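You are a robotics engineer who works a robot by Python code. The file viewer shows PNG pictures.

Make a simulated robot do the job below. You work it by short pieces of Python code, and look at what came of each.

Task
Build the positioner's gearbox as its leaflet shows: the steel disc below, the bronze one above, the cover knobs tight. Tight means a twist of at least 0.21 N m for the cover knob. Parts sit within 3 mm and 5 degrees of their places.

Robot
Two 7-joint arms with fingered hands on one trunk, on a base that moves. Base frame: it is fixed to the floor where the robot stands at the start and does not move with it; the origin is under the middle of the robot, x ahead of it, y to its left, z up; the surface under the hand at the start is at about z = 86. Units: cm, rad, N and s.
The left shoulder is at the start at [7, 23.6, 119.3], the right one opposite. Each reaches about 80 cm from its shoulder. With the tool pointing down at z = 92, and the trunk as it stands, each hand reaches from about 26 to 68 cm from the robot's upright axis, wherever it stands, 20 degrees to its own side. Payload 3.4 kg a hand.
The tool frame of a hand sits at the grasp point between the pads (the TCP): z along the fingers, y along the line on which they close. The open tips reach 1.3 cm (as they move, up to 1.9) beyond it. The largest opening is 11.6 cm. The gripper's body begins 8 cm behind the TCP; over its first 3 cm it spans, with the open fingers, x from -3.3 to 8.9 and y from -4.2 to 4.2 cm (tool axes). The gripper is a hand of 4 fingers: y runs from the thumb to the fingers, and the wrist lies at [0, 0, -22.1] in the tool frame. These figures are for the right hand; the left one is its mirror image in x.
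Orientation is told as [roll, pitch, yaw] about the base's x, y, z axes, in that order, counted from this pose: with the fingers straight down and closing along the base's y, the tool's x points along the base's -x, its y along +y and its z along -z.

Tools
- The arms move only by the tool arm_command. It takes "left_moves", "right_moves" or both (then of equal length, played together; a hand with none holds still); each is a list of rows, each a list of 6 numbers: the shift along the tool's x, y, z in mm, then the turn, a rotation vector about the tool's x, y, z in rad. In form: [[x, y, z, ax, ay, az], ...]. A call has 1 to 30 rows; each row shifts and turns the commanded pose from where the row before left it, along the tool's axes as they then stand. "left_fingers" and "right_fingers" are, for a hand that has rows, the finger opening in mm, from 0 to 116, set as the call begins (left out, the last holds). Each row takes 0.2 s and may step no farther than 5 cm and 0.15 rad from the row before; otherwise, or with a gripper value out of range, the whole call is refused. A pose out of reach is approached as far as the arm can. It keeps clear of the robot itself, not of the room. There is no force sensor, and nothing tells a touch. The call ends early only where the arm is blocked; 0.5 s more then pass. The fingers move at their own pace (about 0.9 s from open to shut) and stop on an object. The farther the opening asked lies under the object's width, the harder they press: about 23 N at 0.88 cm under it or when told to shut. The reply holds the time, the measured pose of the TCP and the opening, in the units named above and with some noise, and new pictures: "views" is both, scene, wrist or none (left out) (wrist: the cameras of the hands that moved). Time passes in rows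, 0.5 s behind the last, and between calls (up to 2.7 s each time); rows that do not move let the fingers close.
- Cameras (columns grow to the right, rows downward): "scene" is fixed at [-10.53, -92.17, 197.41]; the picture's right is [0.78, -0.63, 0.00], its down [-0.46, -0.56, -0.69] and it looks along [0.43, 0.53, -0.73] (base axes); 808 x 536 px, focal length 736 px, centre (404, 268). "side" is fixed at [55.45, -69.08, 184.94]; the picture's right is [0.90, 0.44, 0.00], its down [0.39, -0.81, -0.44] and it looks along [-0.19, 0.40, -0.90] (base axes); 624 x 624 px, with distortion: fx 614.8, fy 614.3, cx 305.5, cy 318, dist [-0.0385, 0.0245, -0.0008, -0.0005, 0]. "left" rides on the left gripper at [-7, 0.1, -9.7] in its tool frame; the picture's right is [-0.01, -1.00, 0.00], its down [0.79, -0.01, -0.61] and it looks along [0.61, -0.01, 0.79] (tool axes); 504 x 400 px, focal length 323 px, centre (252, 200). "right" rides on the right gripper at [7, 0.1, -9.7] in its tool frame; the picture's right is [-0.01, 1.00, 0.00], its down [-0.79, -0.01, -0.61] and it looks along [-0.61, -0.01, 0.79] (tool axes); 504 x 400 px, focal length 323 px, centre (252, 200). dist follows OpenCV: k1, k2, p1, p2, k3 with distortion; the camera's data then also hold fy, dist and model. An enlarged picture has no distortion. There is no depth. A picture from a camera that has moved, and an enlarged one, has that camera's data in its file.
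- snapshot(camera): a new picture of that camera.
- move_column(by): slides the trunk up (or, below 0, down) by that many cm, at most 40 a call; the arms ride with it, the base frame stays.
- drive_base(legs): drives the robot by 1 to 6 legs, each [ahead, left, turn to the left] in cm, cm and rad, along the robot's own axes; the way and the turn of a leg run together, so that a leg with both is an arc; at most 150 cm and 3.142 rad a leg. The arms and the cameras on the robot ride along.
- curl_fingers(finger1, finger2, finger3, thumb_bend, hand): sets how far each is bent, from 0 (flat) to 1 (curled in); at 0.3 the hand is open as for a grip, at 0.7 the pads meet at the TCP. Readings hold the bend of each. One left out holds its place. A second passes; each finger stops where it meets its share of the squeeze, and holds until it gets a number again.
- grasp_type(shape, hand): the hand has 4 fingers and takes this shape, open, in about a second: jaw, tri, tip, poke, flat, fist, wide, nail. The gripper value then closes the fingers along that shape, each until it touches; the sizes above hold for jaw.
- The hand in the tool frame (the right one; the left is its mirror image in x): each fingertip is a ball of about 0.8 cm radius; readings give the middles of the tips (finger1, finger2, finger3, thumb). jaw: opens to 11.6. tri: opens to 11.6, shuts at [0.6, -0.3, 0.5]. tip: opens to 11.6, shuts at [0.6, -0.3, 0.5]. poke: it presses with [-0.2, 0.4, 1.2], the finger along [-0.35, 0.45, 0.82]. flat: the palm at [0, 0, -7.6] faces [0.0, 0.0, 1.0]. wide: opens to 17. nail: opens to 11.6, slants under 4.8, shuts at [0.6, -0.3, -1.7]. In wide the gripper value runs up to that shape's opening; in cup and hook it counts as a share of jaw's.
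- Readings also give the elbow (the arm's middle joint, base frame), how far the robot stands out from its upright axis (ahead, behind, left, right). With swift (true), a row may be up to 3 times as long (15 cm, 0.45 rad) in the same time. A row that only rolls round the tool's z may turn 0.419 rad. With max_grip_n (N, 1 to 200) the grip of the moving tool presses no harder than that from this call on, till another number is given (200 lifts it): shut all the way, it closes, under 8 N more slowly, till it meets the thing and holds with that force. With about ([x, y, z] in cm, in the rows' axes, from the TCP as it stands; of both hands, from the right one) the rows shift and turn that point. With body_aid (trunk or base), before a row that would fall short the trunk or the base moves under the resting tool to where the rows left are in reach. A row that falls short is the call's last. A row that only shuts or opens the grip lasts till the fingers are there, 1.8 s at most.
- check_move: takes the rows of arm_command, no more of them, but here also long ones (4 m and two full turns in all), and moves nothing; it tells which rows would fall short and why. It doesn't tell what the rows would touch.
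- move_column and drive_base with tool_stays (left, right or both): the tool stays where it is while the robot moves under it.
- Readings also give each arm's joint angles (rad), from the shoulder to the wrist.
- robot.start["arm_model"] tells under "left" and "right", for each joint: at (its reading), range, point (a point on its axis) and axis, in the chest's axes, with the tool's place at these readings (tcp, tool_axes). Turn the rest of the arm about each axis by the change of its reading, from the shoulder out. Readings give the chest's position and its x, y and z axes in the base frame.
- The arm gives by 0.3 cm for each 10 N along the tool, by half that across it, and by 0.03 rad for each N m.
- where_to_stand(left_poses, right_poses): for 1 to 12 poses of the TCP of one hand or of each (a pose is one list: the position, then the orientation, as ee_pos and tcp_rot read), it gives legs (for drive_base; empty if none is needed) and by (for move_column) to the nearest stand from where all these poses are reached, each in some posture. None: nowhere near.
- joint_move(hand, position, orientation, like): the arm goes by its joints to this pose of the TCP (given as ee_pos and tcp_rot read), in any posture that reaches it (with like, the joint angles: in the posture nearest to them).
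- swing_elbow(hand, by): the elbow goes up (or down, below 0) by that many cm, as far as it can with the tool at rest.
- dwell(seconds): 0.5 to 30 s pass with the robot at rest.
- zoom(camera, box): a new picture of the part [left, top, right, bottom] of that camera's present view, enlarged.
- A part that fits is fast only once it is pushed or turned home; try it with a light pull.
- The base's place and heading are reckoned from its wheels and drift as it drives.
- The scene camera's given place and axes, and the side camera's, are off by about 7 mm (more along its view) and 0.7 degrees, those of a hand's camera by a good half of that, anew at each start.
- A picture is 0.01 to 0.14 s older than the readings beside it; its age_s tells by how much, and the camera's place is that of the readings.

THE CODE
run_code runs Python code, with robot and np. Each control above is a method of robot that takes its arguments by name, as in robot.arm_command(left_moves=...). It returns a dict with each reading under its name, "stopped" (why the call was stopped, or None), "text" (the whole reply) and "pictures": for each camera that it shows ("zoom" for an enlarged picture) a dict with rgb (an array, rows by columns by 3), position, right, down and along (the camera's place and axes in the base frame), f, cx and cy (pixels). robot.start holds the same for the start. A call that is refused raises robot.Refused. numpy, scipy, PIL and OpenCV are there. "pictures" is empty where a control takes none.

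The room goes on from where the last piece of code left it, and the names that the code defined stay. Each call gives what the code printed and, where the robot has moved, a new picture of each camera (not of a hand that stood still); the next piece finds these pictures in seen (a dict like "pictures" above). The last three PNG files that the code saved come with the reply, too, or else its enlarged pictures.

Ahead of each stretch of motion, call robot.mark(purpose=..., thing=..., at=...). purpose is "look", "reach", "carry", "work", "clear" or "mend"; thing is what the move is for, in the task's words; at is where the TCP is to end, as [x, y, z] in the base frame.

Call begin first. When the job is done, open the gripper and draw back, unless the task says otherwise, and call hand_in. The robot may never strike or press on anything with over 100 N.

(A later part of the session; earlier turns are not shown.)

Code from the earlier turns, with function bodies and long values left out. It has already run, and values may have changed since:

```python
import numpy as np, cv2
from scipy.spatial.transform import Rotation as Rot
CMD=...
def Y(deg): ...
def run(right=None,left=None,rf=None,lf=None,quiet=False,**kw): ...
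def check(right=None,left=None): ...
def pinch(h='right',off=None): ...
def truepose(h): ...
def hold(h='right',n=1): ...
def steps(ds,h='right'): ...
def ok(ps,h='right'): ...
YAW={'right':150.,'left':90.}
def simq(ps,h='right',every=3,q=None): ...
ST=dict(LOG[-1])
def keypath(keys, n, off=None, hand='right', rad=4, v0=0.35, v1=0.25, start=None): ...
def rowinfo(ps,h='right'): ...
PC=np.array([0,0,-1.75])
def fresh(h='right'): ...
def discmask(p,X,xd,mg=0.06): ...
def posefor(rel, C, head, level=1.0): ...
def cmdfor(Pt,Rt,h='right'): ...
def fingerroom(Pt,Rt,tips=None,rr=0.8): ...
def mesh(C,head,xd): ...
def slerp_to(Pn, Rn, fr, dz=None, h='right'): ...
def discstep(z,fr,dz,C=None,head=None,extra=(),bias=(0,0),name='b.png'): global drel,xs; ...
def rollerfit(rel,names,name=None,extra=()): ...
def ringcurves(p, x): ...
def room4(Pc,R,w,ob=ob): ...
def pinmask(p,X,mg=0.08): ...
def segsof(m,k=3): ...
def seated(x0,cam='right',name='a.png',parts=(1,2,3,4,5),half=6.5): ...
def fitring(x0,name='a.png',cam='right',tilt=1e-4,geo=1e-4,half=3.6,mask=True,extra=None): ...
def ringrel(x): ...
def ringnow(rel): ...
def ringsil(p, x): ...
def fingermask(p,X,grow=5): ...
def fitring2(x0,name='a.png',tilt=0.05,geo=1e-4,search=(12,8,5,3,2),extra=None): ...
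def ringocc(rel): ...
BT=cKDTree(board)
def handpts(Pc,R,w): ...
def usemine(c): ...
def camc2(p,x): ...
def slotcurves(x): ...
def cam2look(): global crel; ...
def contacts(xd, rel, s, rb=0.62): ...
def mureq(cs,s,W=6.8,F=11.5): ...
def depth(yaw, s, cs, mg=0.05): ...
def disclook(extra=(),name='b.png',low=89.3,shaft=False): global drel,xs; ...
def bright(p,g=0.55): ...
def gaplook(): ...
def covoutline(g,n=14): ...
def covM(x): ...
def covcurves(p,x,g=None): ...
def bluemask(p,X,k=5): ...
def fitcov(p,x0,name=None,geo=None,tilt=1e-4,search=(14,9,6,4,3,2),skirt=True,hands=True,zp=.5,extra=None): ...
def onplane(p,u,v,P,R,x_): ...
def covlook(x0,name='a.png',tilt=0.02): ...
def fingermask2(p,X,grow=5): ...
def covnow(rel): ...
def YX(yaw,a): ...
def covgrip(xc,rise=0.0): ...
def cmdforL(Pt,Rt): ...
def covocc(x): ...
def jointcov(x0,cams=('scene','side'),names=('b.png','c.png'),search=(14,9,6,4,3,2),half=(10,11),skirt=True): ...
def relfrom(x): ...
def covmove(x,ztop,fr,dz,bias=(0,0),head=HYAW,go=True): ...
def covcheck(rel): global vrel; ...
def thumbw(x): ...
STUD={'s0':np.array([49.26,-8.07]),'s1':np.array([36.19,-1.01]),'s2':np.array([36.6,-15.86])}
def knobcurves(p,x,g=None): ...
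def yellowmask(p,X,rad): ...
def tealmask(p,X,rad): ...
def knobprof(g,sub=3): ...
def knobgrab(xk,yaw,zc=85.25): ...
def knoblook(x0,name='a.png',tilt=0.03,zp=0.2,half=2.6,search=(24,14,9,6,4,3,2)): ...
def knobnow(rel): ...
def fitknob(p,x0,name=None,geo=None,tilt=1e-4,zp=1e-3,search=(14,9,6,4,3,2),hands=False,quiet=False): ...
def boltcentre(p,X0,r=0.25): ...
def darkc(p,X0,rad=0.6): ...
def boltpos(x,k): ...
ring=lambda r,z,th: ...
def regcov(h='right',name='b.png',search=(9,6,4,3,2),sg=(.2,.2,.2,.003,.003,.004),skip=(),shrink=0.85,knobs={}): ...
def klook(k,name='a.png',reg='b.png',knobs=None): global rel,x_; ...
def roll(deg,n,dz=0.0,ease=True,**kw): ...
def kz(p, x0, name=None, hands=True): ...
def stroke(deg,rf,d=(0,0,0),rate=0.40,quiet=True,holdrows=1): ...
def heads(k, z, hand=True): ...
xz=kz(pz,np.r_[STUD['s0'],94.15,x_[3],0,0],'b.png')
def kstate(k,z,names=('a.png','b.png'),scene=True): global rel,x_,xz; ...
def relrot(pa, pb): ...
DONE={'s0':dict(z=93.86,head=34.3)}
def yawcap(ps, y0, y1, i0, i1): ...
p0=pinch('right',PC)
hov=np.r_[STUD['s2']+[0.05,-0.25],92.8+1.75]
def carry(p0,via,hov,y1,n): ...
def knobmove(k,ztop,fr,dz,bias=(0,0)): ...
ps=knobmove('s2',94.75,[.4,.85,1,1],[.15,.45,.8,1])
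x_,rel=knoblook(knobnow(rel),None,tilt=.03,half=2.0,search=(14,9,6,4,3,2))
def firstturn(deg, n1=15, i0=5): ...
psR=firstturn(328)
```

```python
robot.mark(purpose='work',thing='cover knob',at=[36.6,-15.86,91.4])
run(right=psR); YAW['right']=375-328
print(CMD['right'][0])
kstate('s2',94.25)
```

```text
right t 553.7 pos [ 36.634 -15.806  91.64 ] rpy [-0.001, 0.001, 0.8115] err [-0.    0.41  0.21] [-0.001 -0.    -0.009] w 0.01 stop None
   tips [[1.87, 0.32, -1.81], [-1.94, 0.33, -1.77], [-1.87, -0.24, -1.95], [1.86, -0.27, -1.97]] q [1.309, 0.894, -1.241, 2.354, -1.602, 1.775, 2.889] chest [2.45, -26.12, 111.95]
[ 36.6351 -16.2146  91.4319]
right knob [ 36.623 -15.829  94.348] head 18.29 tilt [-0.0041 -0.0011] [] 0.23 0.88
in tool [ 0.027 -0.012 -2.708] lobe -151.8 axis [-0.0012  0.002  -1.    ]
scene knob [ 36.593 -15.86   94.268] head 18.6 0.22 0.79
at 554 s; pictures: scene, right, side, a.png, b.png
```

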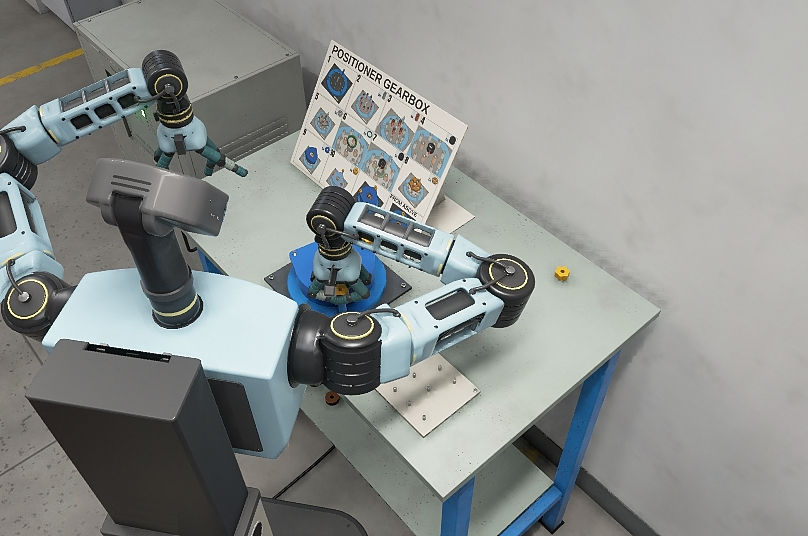

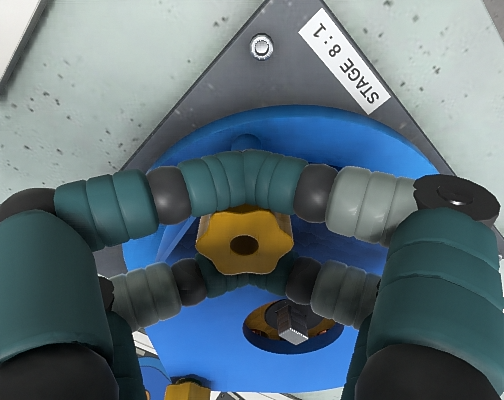

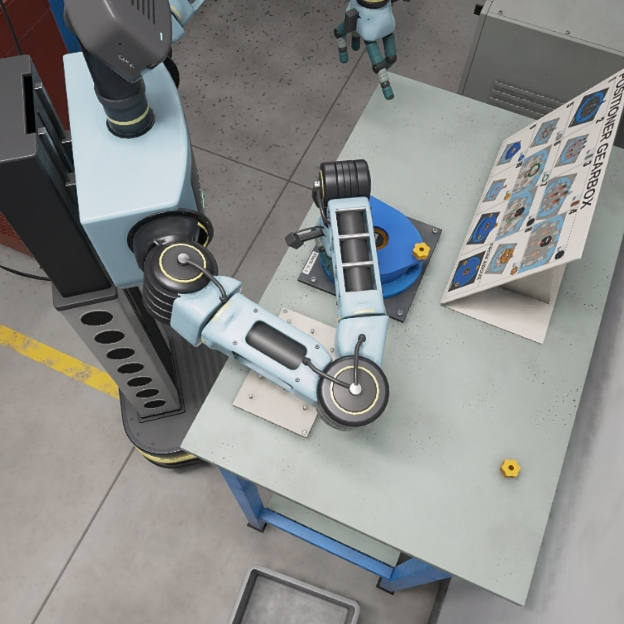

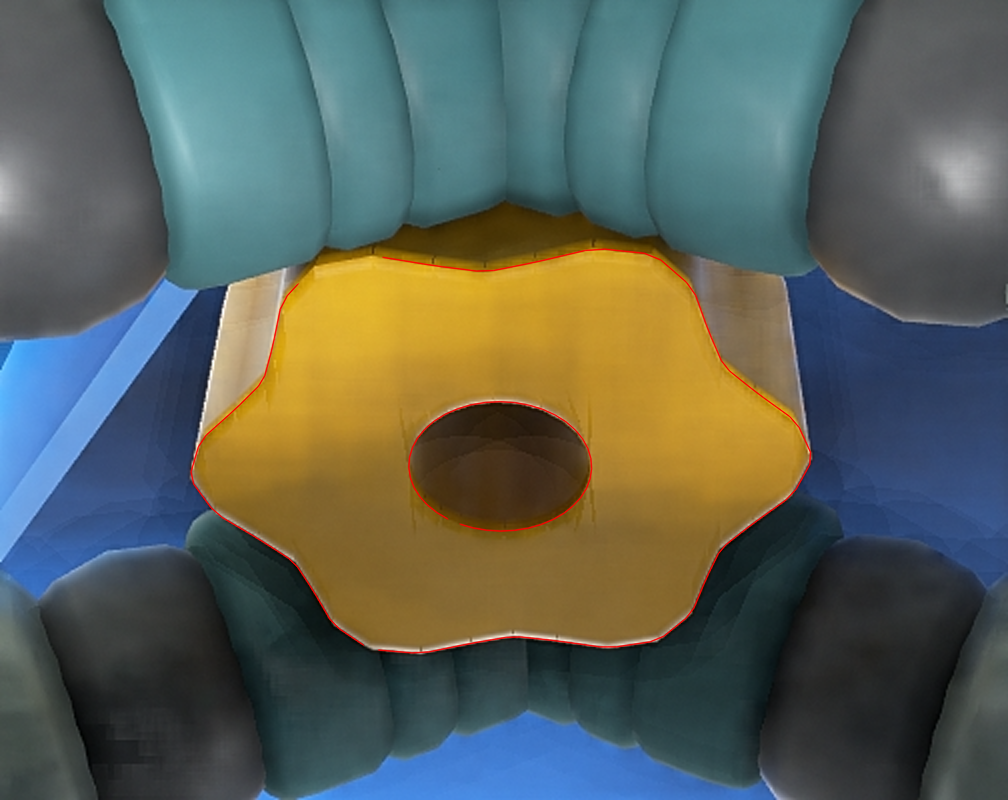

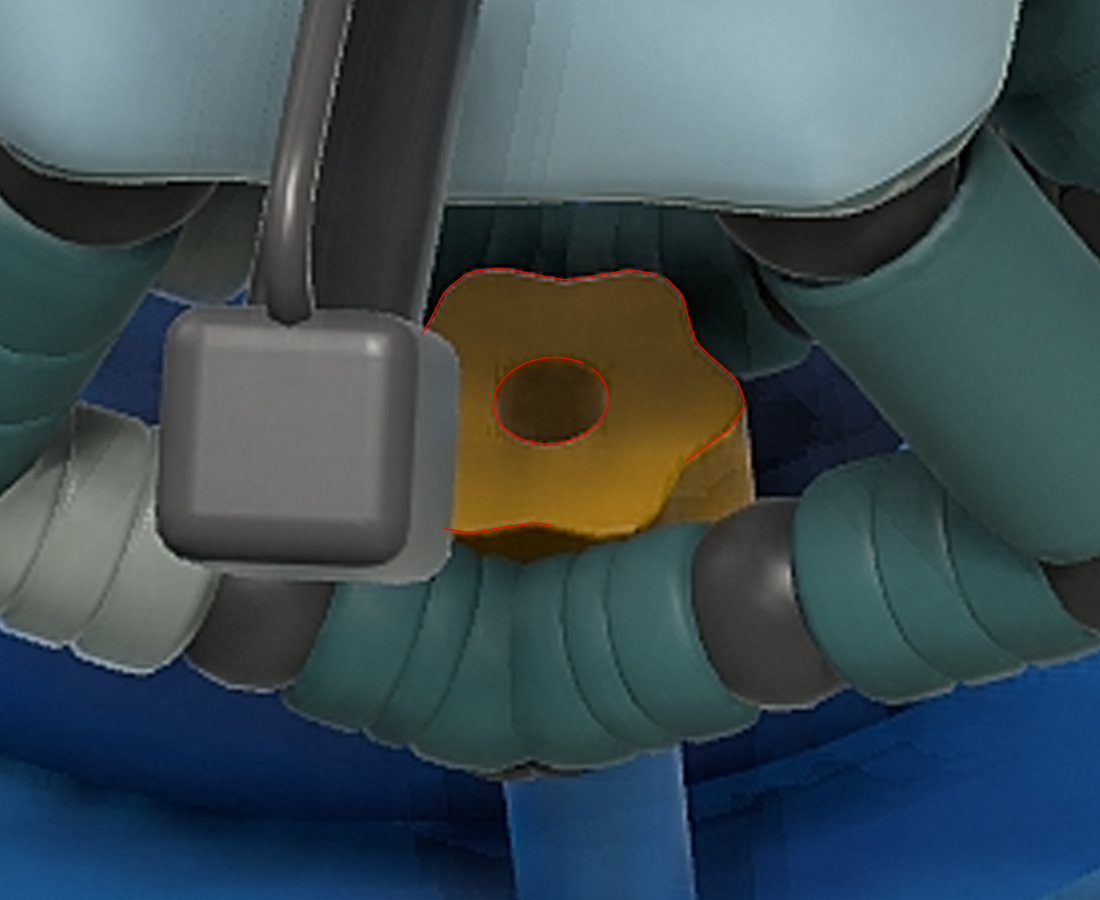

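```python
stroke(328,22,d=(0,0,0.2),quiet=False)
stroke(-328,0,d=(0,0,-0.12),quiet=False)
kstate('s2',94.15,(None,None))
assert abs(xz[2]-94.155)<0.05
stroke(328,22); stroke(-328,0,d=(0,0,-0.12),quiet=False)
kstate('s2',94.04,(None,None))
assert abs(xz[2]-94.04)<0.05
stroke(328,22); stroke(-328,0,d=(0,0,-0.10),quiet=False)
kstate('s2',93.93)
```

```text
right t 558.4 pos [ 36.574 -15.726  91.69 ] rpy [0.001, -0.001, 0.2565] err [-0.06  0.49  0.06] [ 0.001 -0.001 -0.005] w 2.27 stop None
   tips [[1.87, 1.87, -1.73], [-1.95, 1.89, -1.69], [-1.93, -1.87, -1.74], [1.86, -1.9, -1.78]] q [1.335, 0.899, -1.267, 2.354, -1.595, 1.756, -2.838] chest [2.54, -26.16, 112.03]
right t 563.0 pos [ 36.634 -15.776  91.45 ] rpy [-0.001, 0.0, 0.8155] err [-0.    0.44 -0.06] [-0.001 -0.001 -0.005] w 0.0 stop None
   tips [[1.91, 0.3, -1.98], [-1.81, 0.31, -2.02], [-1.91, -0.3, -1.93], [1.92, -0.25, -2.02]] q [1.29, 0.894, -1.234, 2.358, -1.618, 1.775, 2.885] chest [2.61, -26.08, 112.05]
right knob [ 36.655 -15.796  94.149] head 2.15 tilt [-0.0027  0.0012] [] 0.17 0.9
in tool [-0.002 -0.032 -2.699] lobe -135.4 axis [-0.0033 -0.0001 -1.    ]
scene knob [ 36.594 -15.859  94.161] head 2.1 0.16 0.89
right t 572.8 pos [ 36.554 -15.886  91.24 ] rpy [-0.005, -0.002, 0.8195] err [-0.08  0.33 -0.15] [-0.002 -0.005 -0.001] w 0.02 stop None
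   tips [[1.93, 0.24, -1.95], [-1.88, 0.3, -1.95], [-1.96, -0.34, -1.96], [1.88, -0.36, -1.98]] q [1.272, 0.89, -1.225, 2.358, -1.63, 1.784, 2.88] chest [2.5, -26.19, 112.1]
right knob [ 36.555 -15.884  94.   ] head 48.6 tilt [-0.0001 -0.0003] [] 0.12 0.96
in tool [-0.007 -0.015 -2.759] lobe 178.3 axis [-0.0016 -0.0053 -1.    ]
scene knob [ 36.593 -15.864  94.053] head 48.2 0.26 0.89
right t 582.8 pos [ 36.634 -15.786  91.12 ] rpy [-0.004, 0.003, 0.8115] err [-0.    0.43 -0.17] [-0.005 -0.001 -0.009] w 0.0 stop None
   tips [[1.95, 0.32, -1.89], [-1.89, 0.41, -2.0], [-1.93, -0.22, -1.88], [1.95, -0.37, -2.0]] q [1.262, 0.89, -1.215, 2.358, -1.63, 1.791, 2.885] chest [2.53, -26.11, 112.01]
right knob [ 36.617 -15.743  93.859] head 32.62 tilt [-0.0007 -0.0006] [] 0.15 0.91
in tool [-0.011  0.032 -2.739] lobe -166.1 axis [ 0.0032 -0.0026 -1.    ]
scene knob [ 36.596 -15.861  93.938] head 32.9 0.19 0.9
at 583 s; pictures: scene, right, side, a.png, b.png
```

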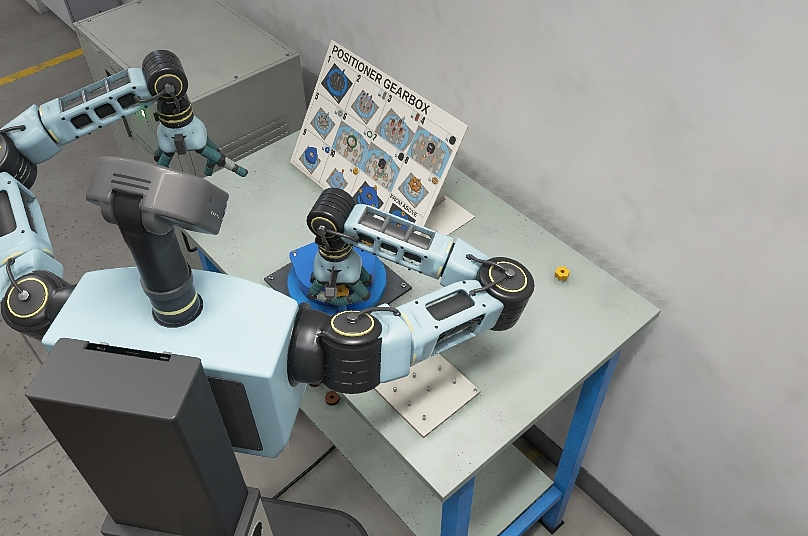

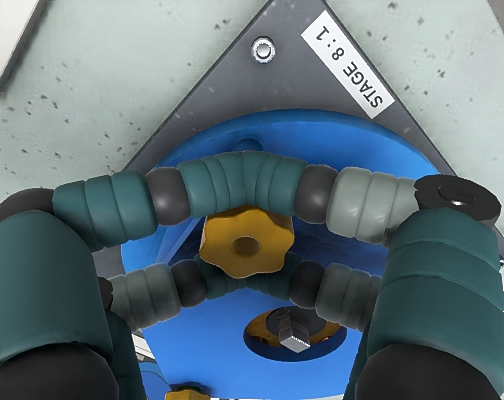

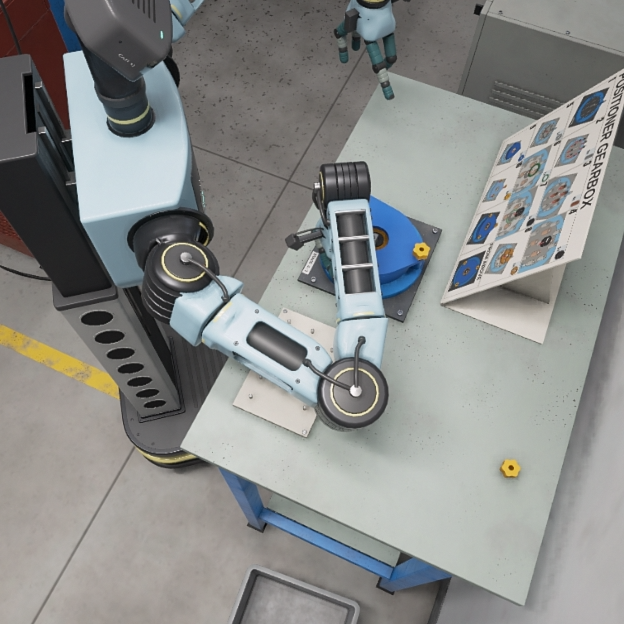

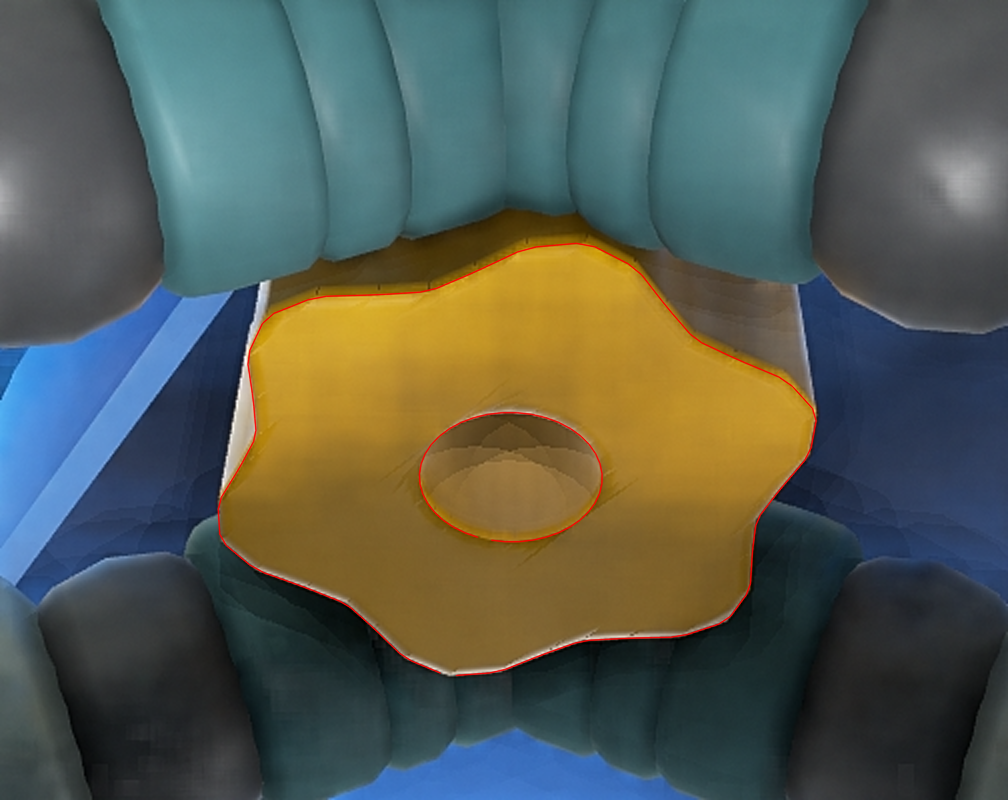

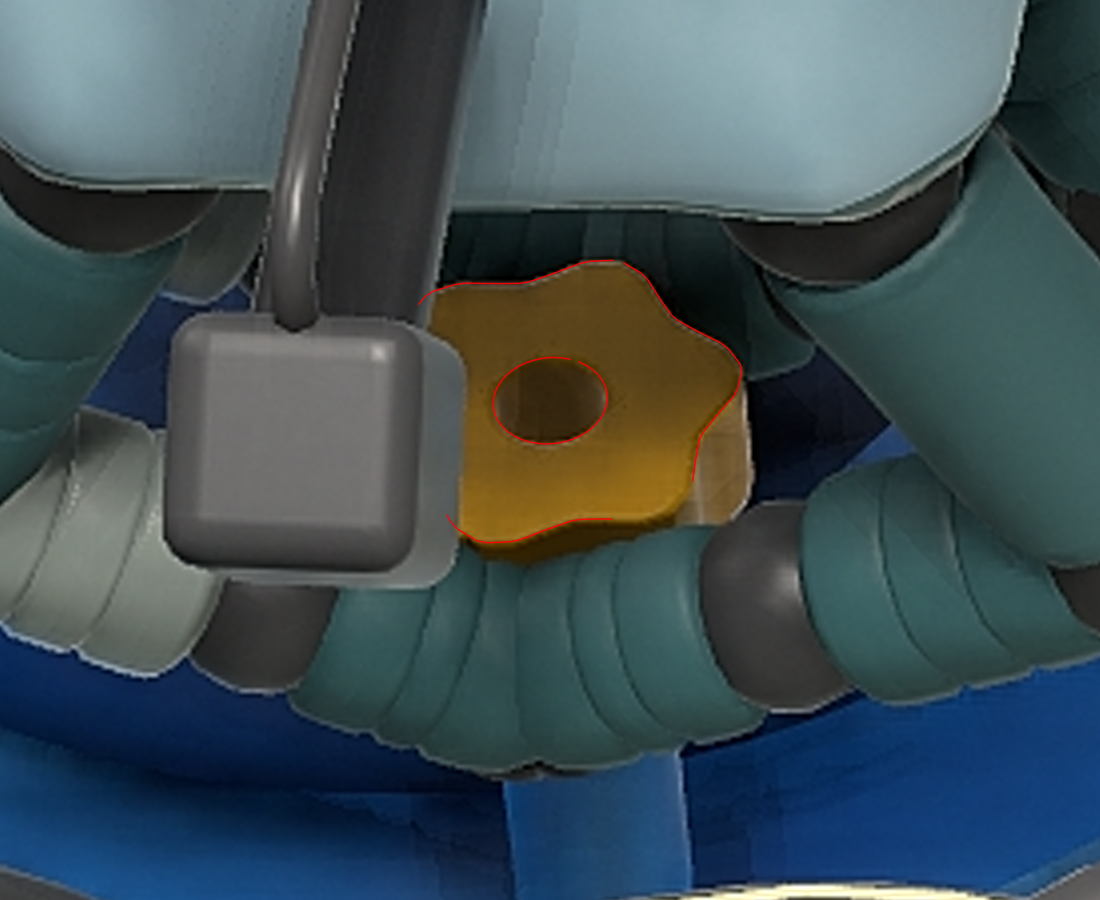

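```python
stroke(275,22,d=(0,0,0.12),quiet=False)
stroke(-275,0,d=(0,0,-0.03),quiet=False,holdrows=2)
kstate('s2',93.87); rotA=ST['right_tcp_rot']; qA=ST['right_joint angles']; relA=rel
```

```text
right t 587.1 pos [ 36.654 -15.786  91.47 ] rpy [-0.005, -0.005, -0.6665] err [0.02 0.43 0.06] [-0.007 -0.001 -0.003] w 2.26 stop None
   tips [[1.91, 1.94, -1.72], [-1.87, 1.91, -1.67], [-1.91, -1.88, -1.66], [1.92, -1.87, -1.7]] q [1.312, 0.895, -1.251, 2.351, -1.604, 1.772, -1.918] chest [2.53, -26.08, 111.89]
right t 592.0 pos [ 36.594 -15.806  91.22 ] rpy [-0.002, 0.001, 0.8305] err [-0.04  0.41 -0.16] [-0.002 -0.001  0.01 ] w 0.02 stop None
   tips [[1.99, 0.06, -1.83], [-1.88, 0.6, -1.73], [-1.88, -0.12, -1.8], [1.96, -0.5, -1.73]] q [1.274, 0.888, -1.215, 2.354, -1.62, 1.791, 2.868] chest [2.55, -26.07, 111.87]
right knob [ 36.587 -15.795  93.717] head 30.05 tilt [-0.0019 -0.0029] [] 0.23 0.83
in tool [-0.     0.007 -2.497] lobe -162.4 axis [ 0.0018  0.0013 -1.    ]
scene knob [ 36.593 -15.86   93.86 ] head 30.2 0.23 0.83
at 592 s; pictures: scene, side, a.png, b.png
```

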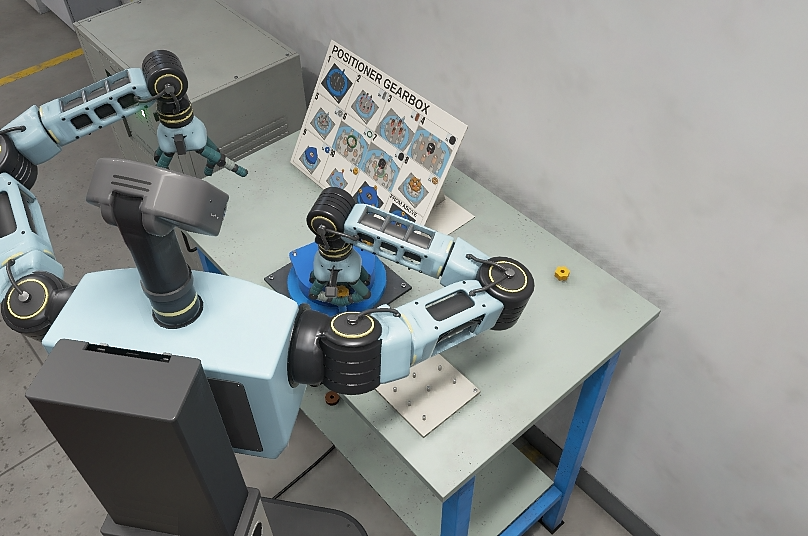

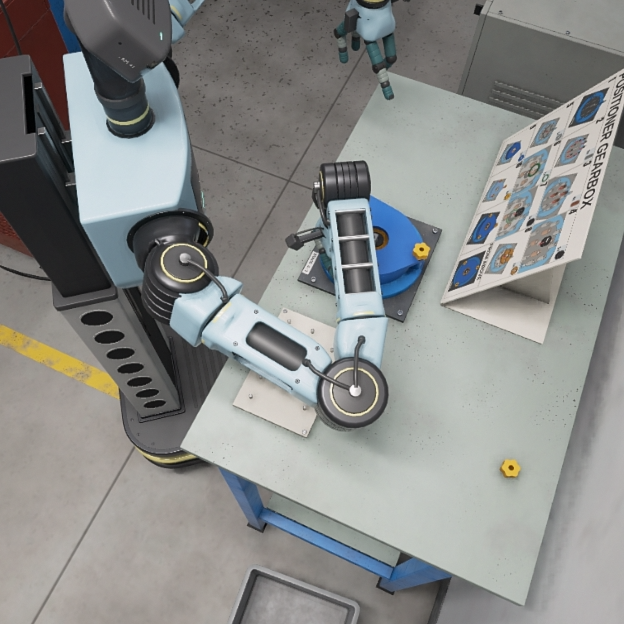

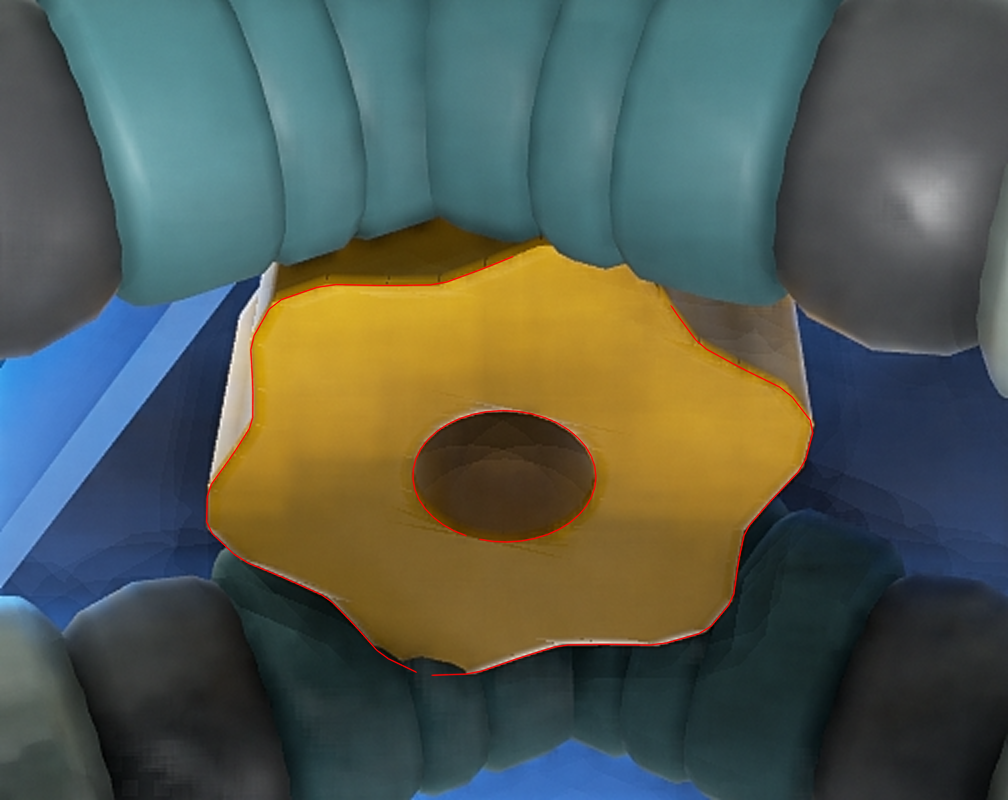

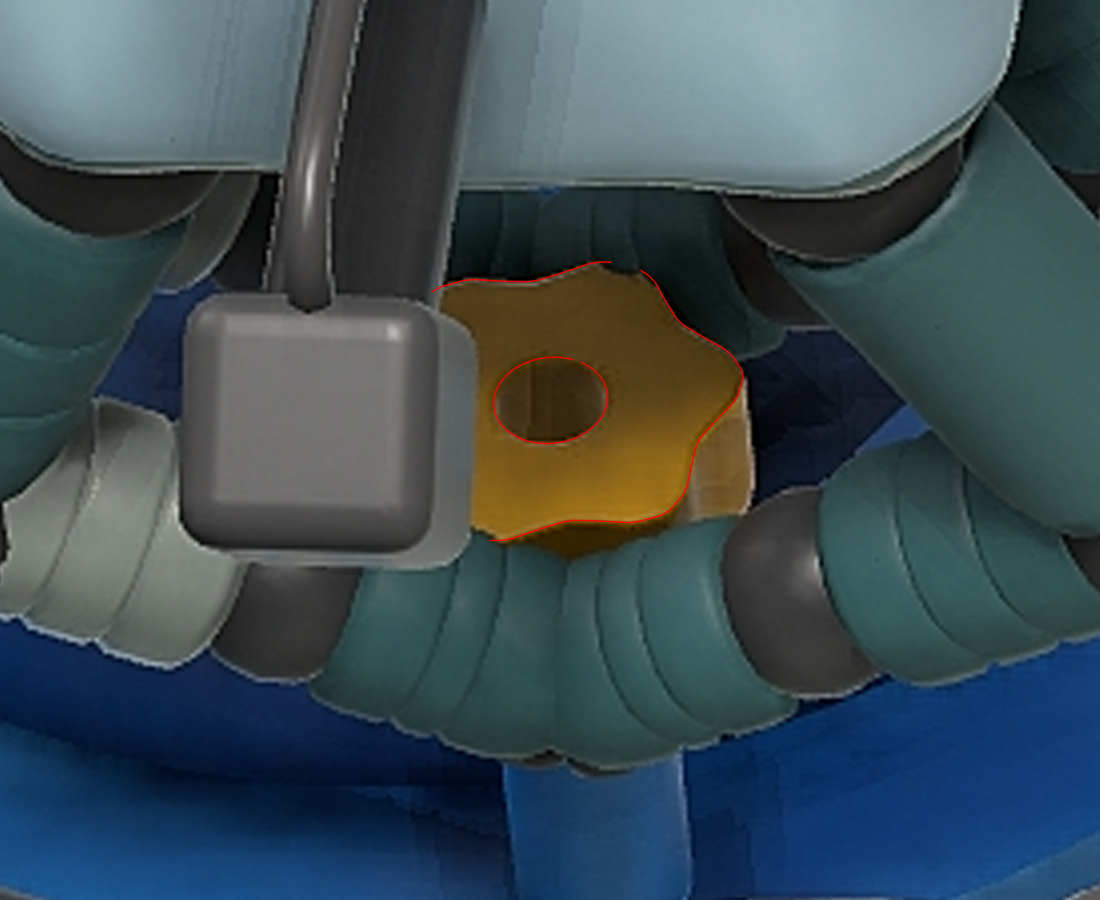

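```python
robot.mark(purpose='clear',thing='cover knob',at=[36.6,-15.86,97])
run(right=hold('right',1),rf=26)
kstate('s2',93.86,(None,'b.png'))
la=lambda r_:np.degrees(np.arctan2(r_[1][1],r_[1][0]))
print('yaw',rotA[2],ST['right_tcp_rot'][2],'j7',qA[6],ST['right_joint angles'][6],'lobe',la(relA),la(rel))
DONE['s2']=dict(z=xz[2],head=np.degrees(xz[3]))
p0=pinch('right',PC)
for yk in (173.4,233.4):
    tgt=np.r_[np.array([76.33,-35.665])+[0.05,-0.22],85.1+1.75]
    psR=yawcap(keypath([(p0,0,0),(p0+[0,0,5.5],0,0),(np.r_[55,-28,97.5],0,0),(tgt+[0,0,7],0,0),(tgt,0,0)],27,off=PC,rad=3.5,v0=.25,v1=.2),YAW['right'],yk,1,24)
    rowinfo(psR); q=simq(psR,every=6)
    print([round((BT.query(handpts(P+R@PC,R,2.8)[0])[0]-handpts(P+R@PC,R,2.8)[1]).min(),1).item() for P,R in psR])
    print('max x',max((handpts(P+R@PC,R,2.8)[0][:,0]+handpts(P+R@PC,R,2.8)[1]).max() for P,R in psR))
    print(check(right=psR)[:200])
```

```text
right t 594.0 pos [ 36.684 -15.786  91.38 ] rpy [-0.002, -0.001, 0.8195] err [ 0.05  0.43 -0.  ] [-0.001 -0.002 -0.001] w 2.63 stop None
   tips [[1.89, 2.14, -1.86], [-1.9, 2.1, -1.63], [-1.93, -2.1, -1.73], [1.96, -2.16, -1.64]] q [1.276, 0.888, -1.213, 2.354, -1.616, 1.792, 2.878] chest [2.53, -26.09, 111.87]
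right knob [ 36.665 -15.755  93.723] head 29.87 tilt [ 0.0201 -0.0216] [] 0.53 0.73
in tool [-0.011  0.03  -2.343] lobe -162.9 axis [ 0.0292 -0.0001 -0.9996]
scene knob [ 36.595 -15.865  93.873] head 29.8 0.34 0.73
yaw 0.8305 0.8195 j7 2.868 2.878 lobe -162.42743519234915 -162.9412359195435
max step 26.0 max turn 0.1 n 27
0 [ 1.28  0.91 -1.2   2.36 -1.59  1.79  2.87] 0.01 elbow [ 50. -43. 108.] wrist [ 37. -16. 114.]
6 [ 1.31  1.13 -1.05  2.31 -1.46  1.85  2.06] 0.0 elbow [ 48. -49. 110.] wrist [ 43. -20. 119.]
12 [ 1.23  1.43 -1.03  2.02 -1.52  1.77  0.88] 0.0 elbow [ 45. -56. 111.] wrist [ 56. -28. 118.]
18 [ 1.25  1.28 -1.06  1.39 -1.7   1.75 -0.23] 0.0 elbow [ 47. -52. 110.] wrist [ 70. -34. 115.]
24 [ 1.23  1.1  -1.11  0.95 -1.78  1.61 -0.95] 0.02 elbow [ 48. -48. 108.] wrist [ 76. -36. 109.]
26 [ 1.2   1.09 -1.12  0.93 -1.77  1.57 -0.95] 0.01 elbow [ 48. -48. 108.] wrist [ 76. -36. 107.]
[16.1, 16.3, 16.3, 15.9, 15.1, 13.5, 12.0, 10.8, 9.8, 9.2, 9.0, 9.2, 9.5, 10.0, 10.7, 11.7, 12.9, 14.3, 15.8, 17.3, 18.8, 19.9, 20.3, 20.7, 21.1, 21.4, 21.6]
max x 85.83241840118797
every row is in reach
right fingertips at the last pose, as now bent (base frame): [[78.2, -37.8, 87.0], [74.4, -37.4, 86.9], [74.9, -33.2, 86.9], [78.7, -33.6, 86.9]]
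max step 26.0 max turn 0.148 n 27
0 [ 1.28  0.91 -1.2   2.36 -1.59  1.79  2.87] 0.01 elbow [ 50. -43. 108.] wrist [ 37. -16. 114.]
6 [ 1.31  1.13 -1.05  2.31 -1.46  1.85  1.8 ] 0.0 elbow [ 48. -49. 110.] wrist [ 43. -20. 119.]
12 [ 1.22  1.43 -1.02  2.02 -1.52  1.78  0.33] 0.0 elbow [ 45. -56. 111.] wrist [ 56. -28. 118.]
18 [ 1.24  1.28 -1.05  1.39 -1.7   1.75 -1.06] 0.0 elbow [ 47. -52. 110.] wrist [ 70. -34. 115.]
24 [ 1.23  1.1  -1.11  0.95 -1.78  1.61 -2.  ] 0.02 elbow [ 48. -48. 108.] wrist [ 76. -36. 109.]
26 [ 1.2   1.09 -1.12  0.93 -1.78  1.57 -2.  ] 0.01 elbow [ 48. -48. 108.] wrist [ 76. -36. 107.]
[16.1, 16.2, 16.0, 15.6, 14.7, 13.0, 11.5, 10.2, 9.1, 8.4, 8.0, 7.9, 8.0, 8.2, 8.8, 9.7, 10.9, 12.4, 14.1, 16.1, 17.7, 18.7, 19.3, 19.3, 19.7, 20.0, 20.3]
max x 85.10256237383973
every row is in reach
right fingertips at the last pose, as now bent (base frame): [[79.3, -35.3, 87.0], [77.0, -38.3, 86.9], [73.6, -35.8, 86.9], [75.9, -32.8, 86.9]]
at 594 s; pictures: scene, right, side, b.png
```

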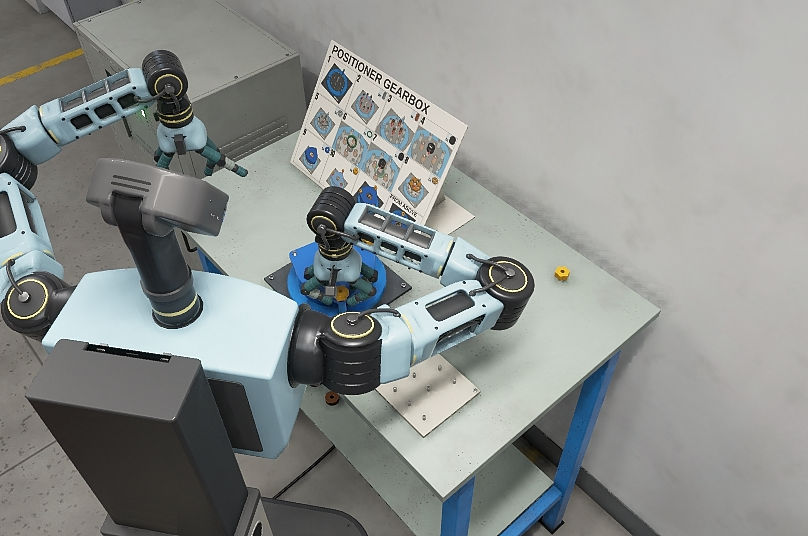

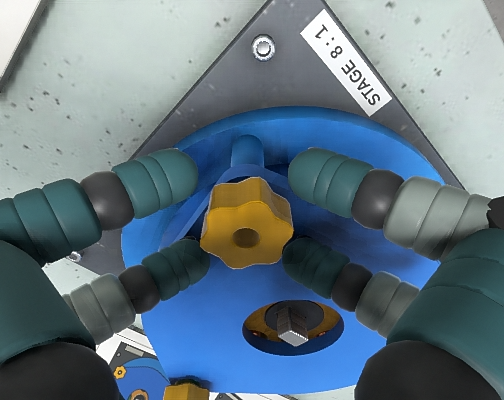

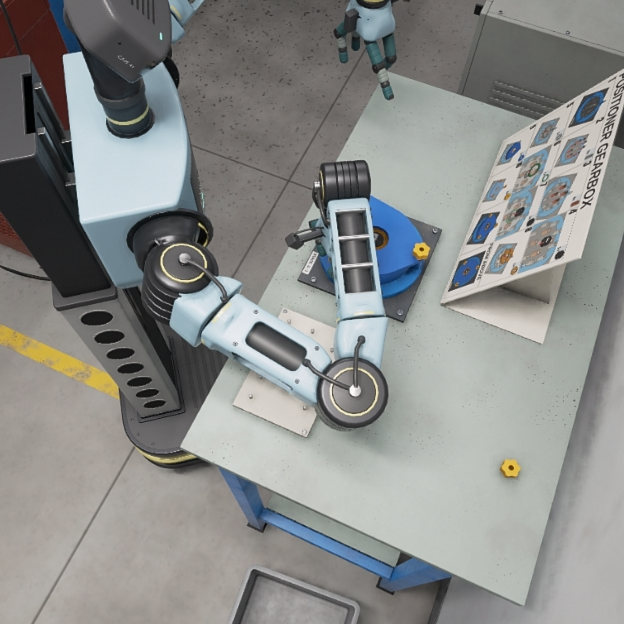

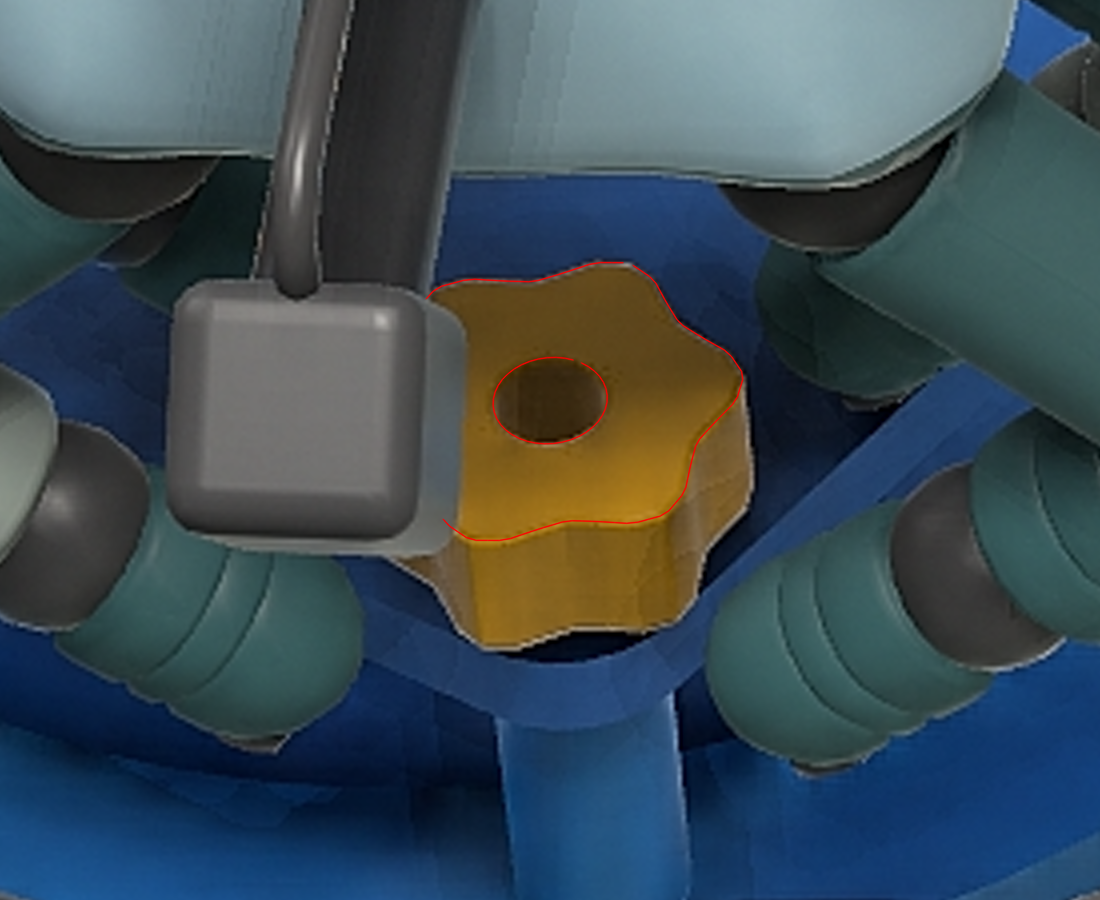

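```python
print(yk,[P.round(1).tolist() for P,R in psR[:6]+psR[-6:]])
robot.mark(purpose='reach',thing='cover knob',at=[76.33,-35.67,85.35])
psA=psR[:23]
run(right=psA+[(psR[22][0]*0.5+psR[23][0]*0.5,psR[23][1])]); YAW['right']=yk
x_,rel=knoblook(np.r_[76.33,-35.665,87.69,np.radians(23.4),0,0],tilt=1e-4,zp=0.1,search=(40,24,14,9,6,4,3,2),half=3.2)
```

```text
233.4 [[36.6, -16.2, 92.2], [36.6, -16.2, 93.4], [36.8, -16.3, 94.7], [37.3, -16.7, 95.9], [38.6, -17.5, 96.6], [40.6, -18.8, 96.6], [75.8, -35.7, 91.0], [76.3, -35.9, 89.5], [76.4, -35.9, 88.0], [76.4, -35.9, 86.7], [76.4, -35.9, 85.8], [76.4, -35.9, 85.1]]
right t 600.0 pos [ 76.234 -35.815  88.88 ] rpy [0.001, -0.005, -2.2195] err [-0.11  0.06  0.1 ] [-0.005  0.002 -0.01 ] w 2.63 stop None
   tips [[1.89, 2.14, -1.86], [-1.9, 2.1, -1.63], [-1.93, -2.1, -1.73], [1.96, -2.16, -1.64]] q [1.319, 1.131, -1.189, 0.995, -1.745, 1.641, -1.955] chest [2.56, -26.16, 112.19]
right knob [ 76.417 -35.664  87.581] head 23.44 tilt [ 0. -0.] [] 0.17 0.96
in tool [0.237 0.054 1.298] lobe 29.4 axis [-0.0048  0.0007 -1.    ]
at 600 s; pictures: scene, right, side, a.png
```

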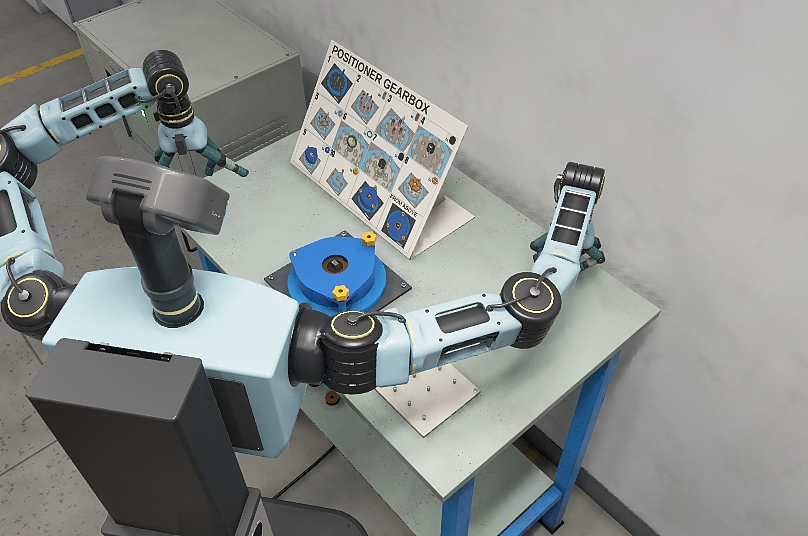

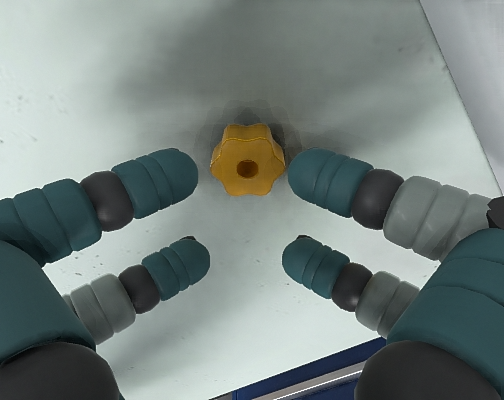

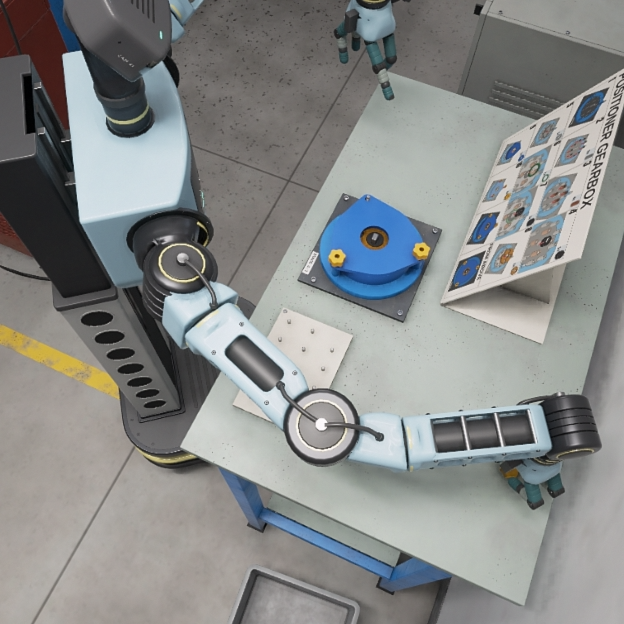

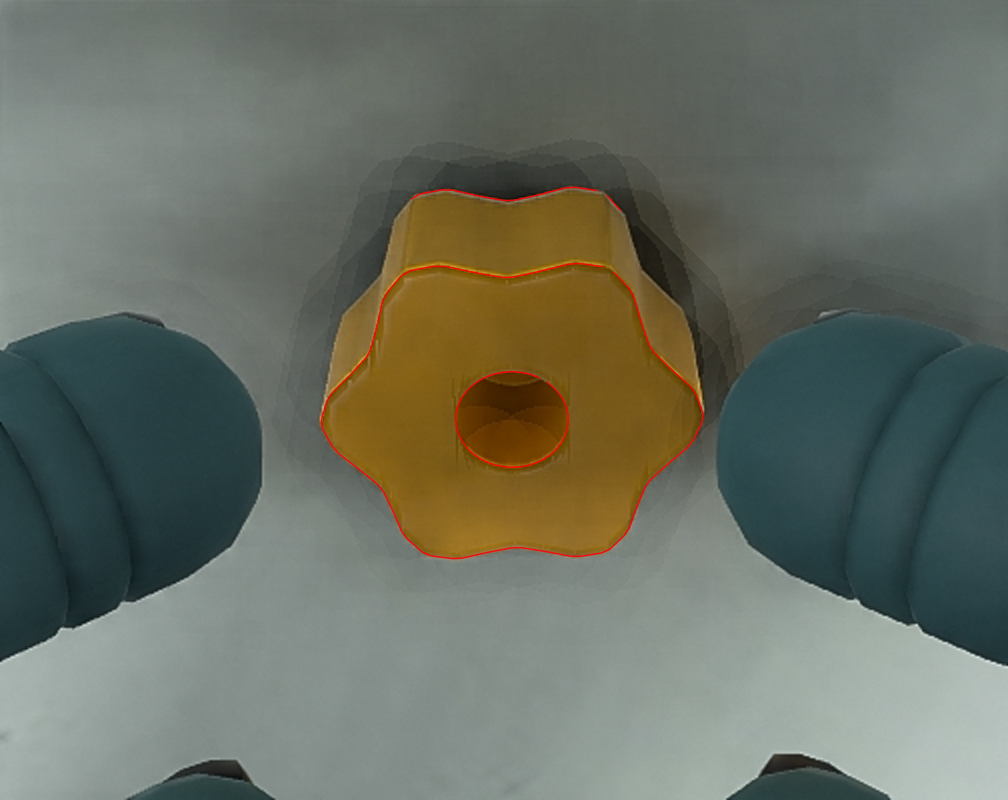

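```python
knobgrab(x_,233.6,zc=CMD['right'][0][2]-3.68)
x_,rel=knoblook(x_[:6],tilt=1e-4,zp=0.1,search=(40,24,14,9,6,4,3,2))
p0=pinch('right',PC); hov=np.r_[STUD['s1']+[0.05,-0.3],92.8+1.75]
psR=carry(p0,np.r_[50,-21,100.0],hov,380,27); rowinfo(psR); q=simq(psR,every=4); print([P.round(1).tolist() for P,R in psR[-12:]]); print(check(right=psR)[:100])
print([round((BT.query(handpts(P+R@PC,R,0.3)[0])[0]-handpts(P+R@PC,R,0.3)[1]).min(),1).item() for P,R in psR])
print('max x',max((handpts(P+R@PC,R,.3)[0][:,0]+handpts(P+R@PC,R,.3)[1]).max() for P,R in psR))
```

```text
right t 601.2 pos [ 76.395 -35.586  85.28 ] rpy [-0.002, -0.004, -2.2115] err [-0.14  0.14  0.18] [-0.002  0.004 -0.005] w 2.63 stop None
   tips [[1.89, 2.14, -1.86], [-1.9, 2.1, -1.63], [-1.93, -2.1, -1.73], [1.96, -2.16, -1.64]] q [1.251, 1.105, -1.201, 0.96, -1.735, 1.559, -1.972] chest [2.56, -26.16, 112.19]
right knob [ 76.469 -35.712  87.715] head 23.36 tilt [ 0. -0.] [] 0.16 0.91
in tool [-0.068  0.129 -2.435] lobe 29.9 axis [-0.0047 -0.0021 -1.    ]
max step 29.0 max turn 0.106 n 27
0 [ 1.26  1.1  -1.2   0.92 -1.74  1.57 -2.  ] 0.0 elbow [ 49. -48. 109.] wrist [ 77. -36. 108.]
4 [ 1.35  1.16 -1.18  1.09 -1.73  1.7  -2.27] 0.0 elbow [ 48. -49. 110.] wrist [ 75. -35. 114.]
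8 [ 1.33  1.31 -1.16  1.63 -1.62  1.76 -2.29] 0.0 elbow [ 47. -53. 111.] wrist [ 65. -29. 116.]
12 [ 1.37  1.27 -1.12  1.97 -1.52  1.83 -2.34] 0.0 elbow [ 47. -52. 111.] wrist [ 55. -24. 119.]
16 [ 1.41  1.01 -1.14  2.07 -1.5   1.87 -2.4 ] 0.0 elbow [ 49. -45. 111.] wrist [ 47. -16. 120.]
20 [ 1.44  0.62 -1.22  1.93 -1.57  1.86 -2.59] 0.0 elbow [ 50. -35. 110.] wrist [ 40.  -7. 119.]
24 [ 1.44  0.4  -1.29  1.79 -1.64  1.81 -2.95] 0.02 elbow [ 48. -29. 110.] wrist [ 36.  -2. 117.]
26 [ 1.55  0.42 -1.46  1.79 -1.57  1.67 -2.98] 0.2 elbow [ 48. -29. 112.] wrist [ 36.  -1. 115.]
[[48.4, -18.8, 98.0], [46.8, -16.4, 97.7], [45.2, -14.1, 97.4], [43.5, -11.7, 97.1], [41.9, -9.4, 96.8], [40.3, -7.1, 96.5], [38.9, -5.1, 96.3], [37.6, -3.3, 96.0], [36.8, -2.2, 95.4], [36.4, -1.6, 94.6], [36.3, -1.4, 93.6], [36.2, -1.3, 92.8]]
every row is in reach
right fingertips at the last pose, as now bent (base frame): [[33.9, 0.4, 94.6
[20.0, 19.2, 18.0, 16.5, 14.3, 11.7, 9.6, 8.4, 6.5, 5.1, 4.9, 6.6, 5.8, 6.7, 7.3, 7.9, 9.2, 10.8, 12.5, 14.3, 16.0, 17.5, 18.5, 18.6, 18.1, 17.7, 17.4]
max x 84.99384616434287
at 601 s; pictures: scene, right, side, a.png
```

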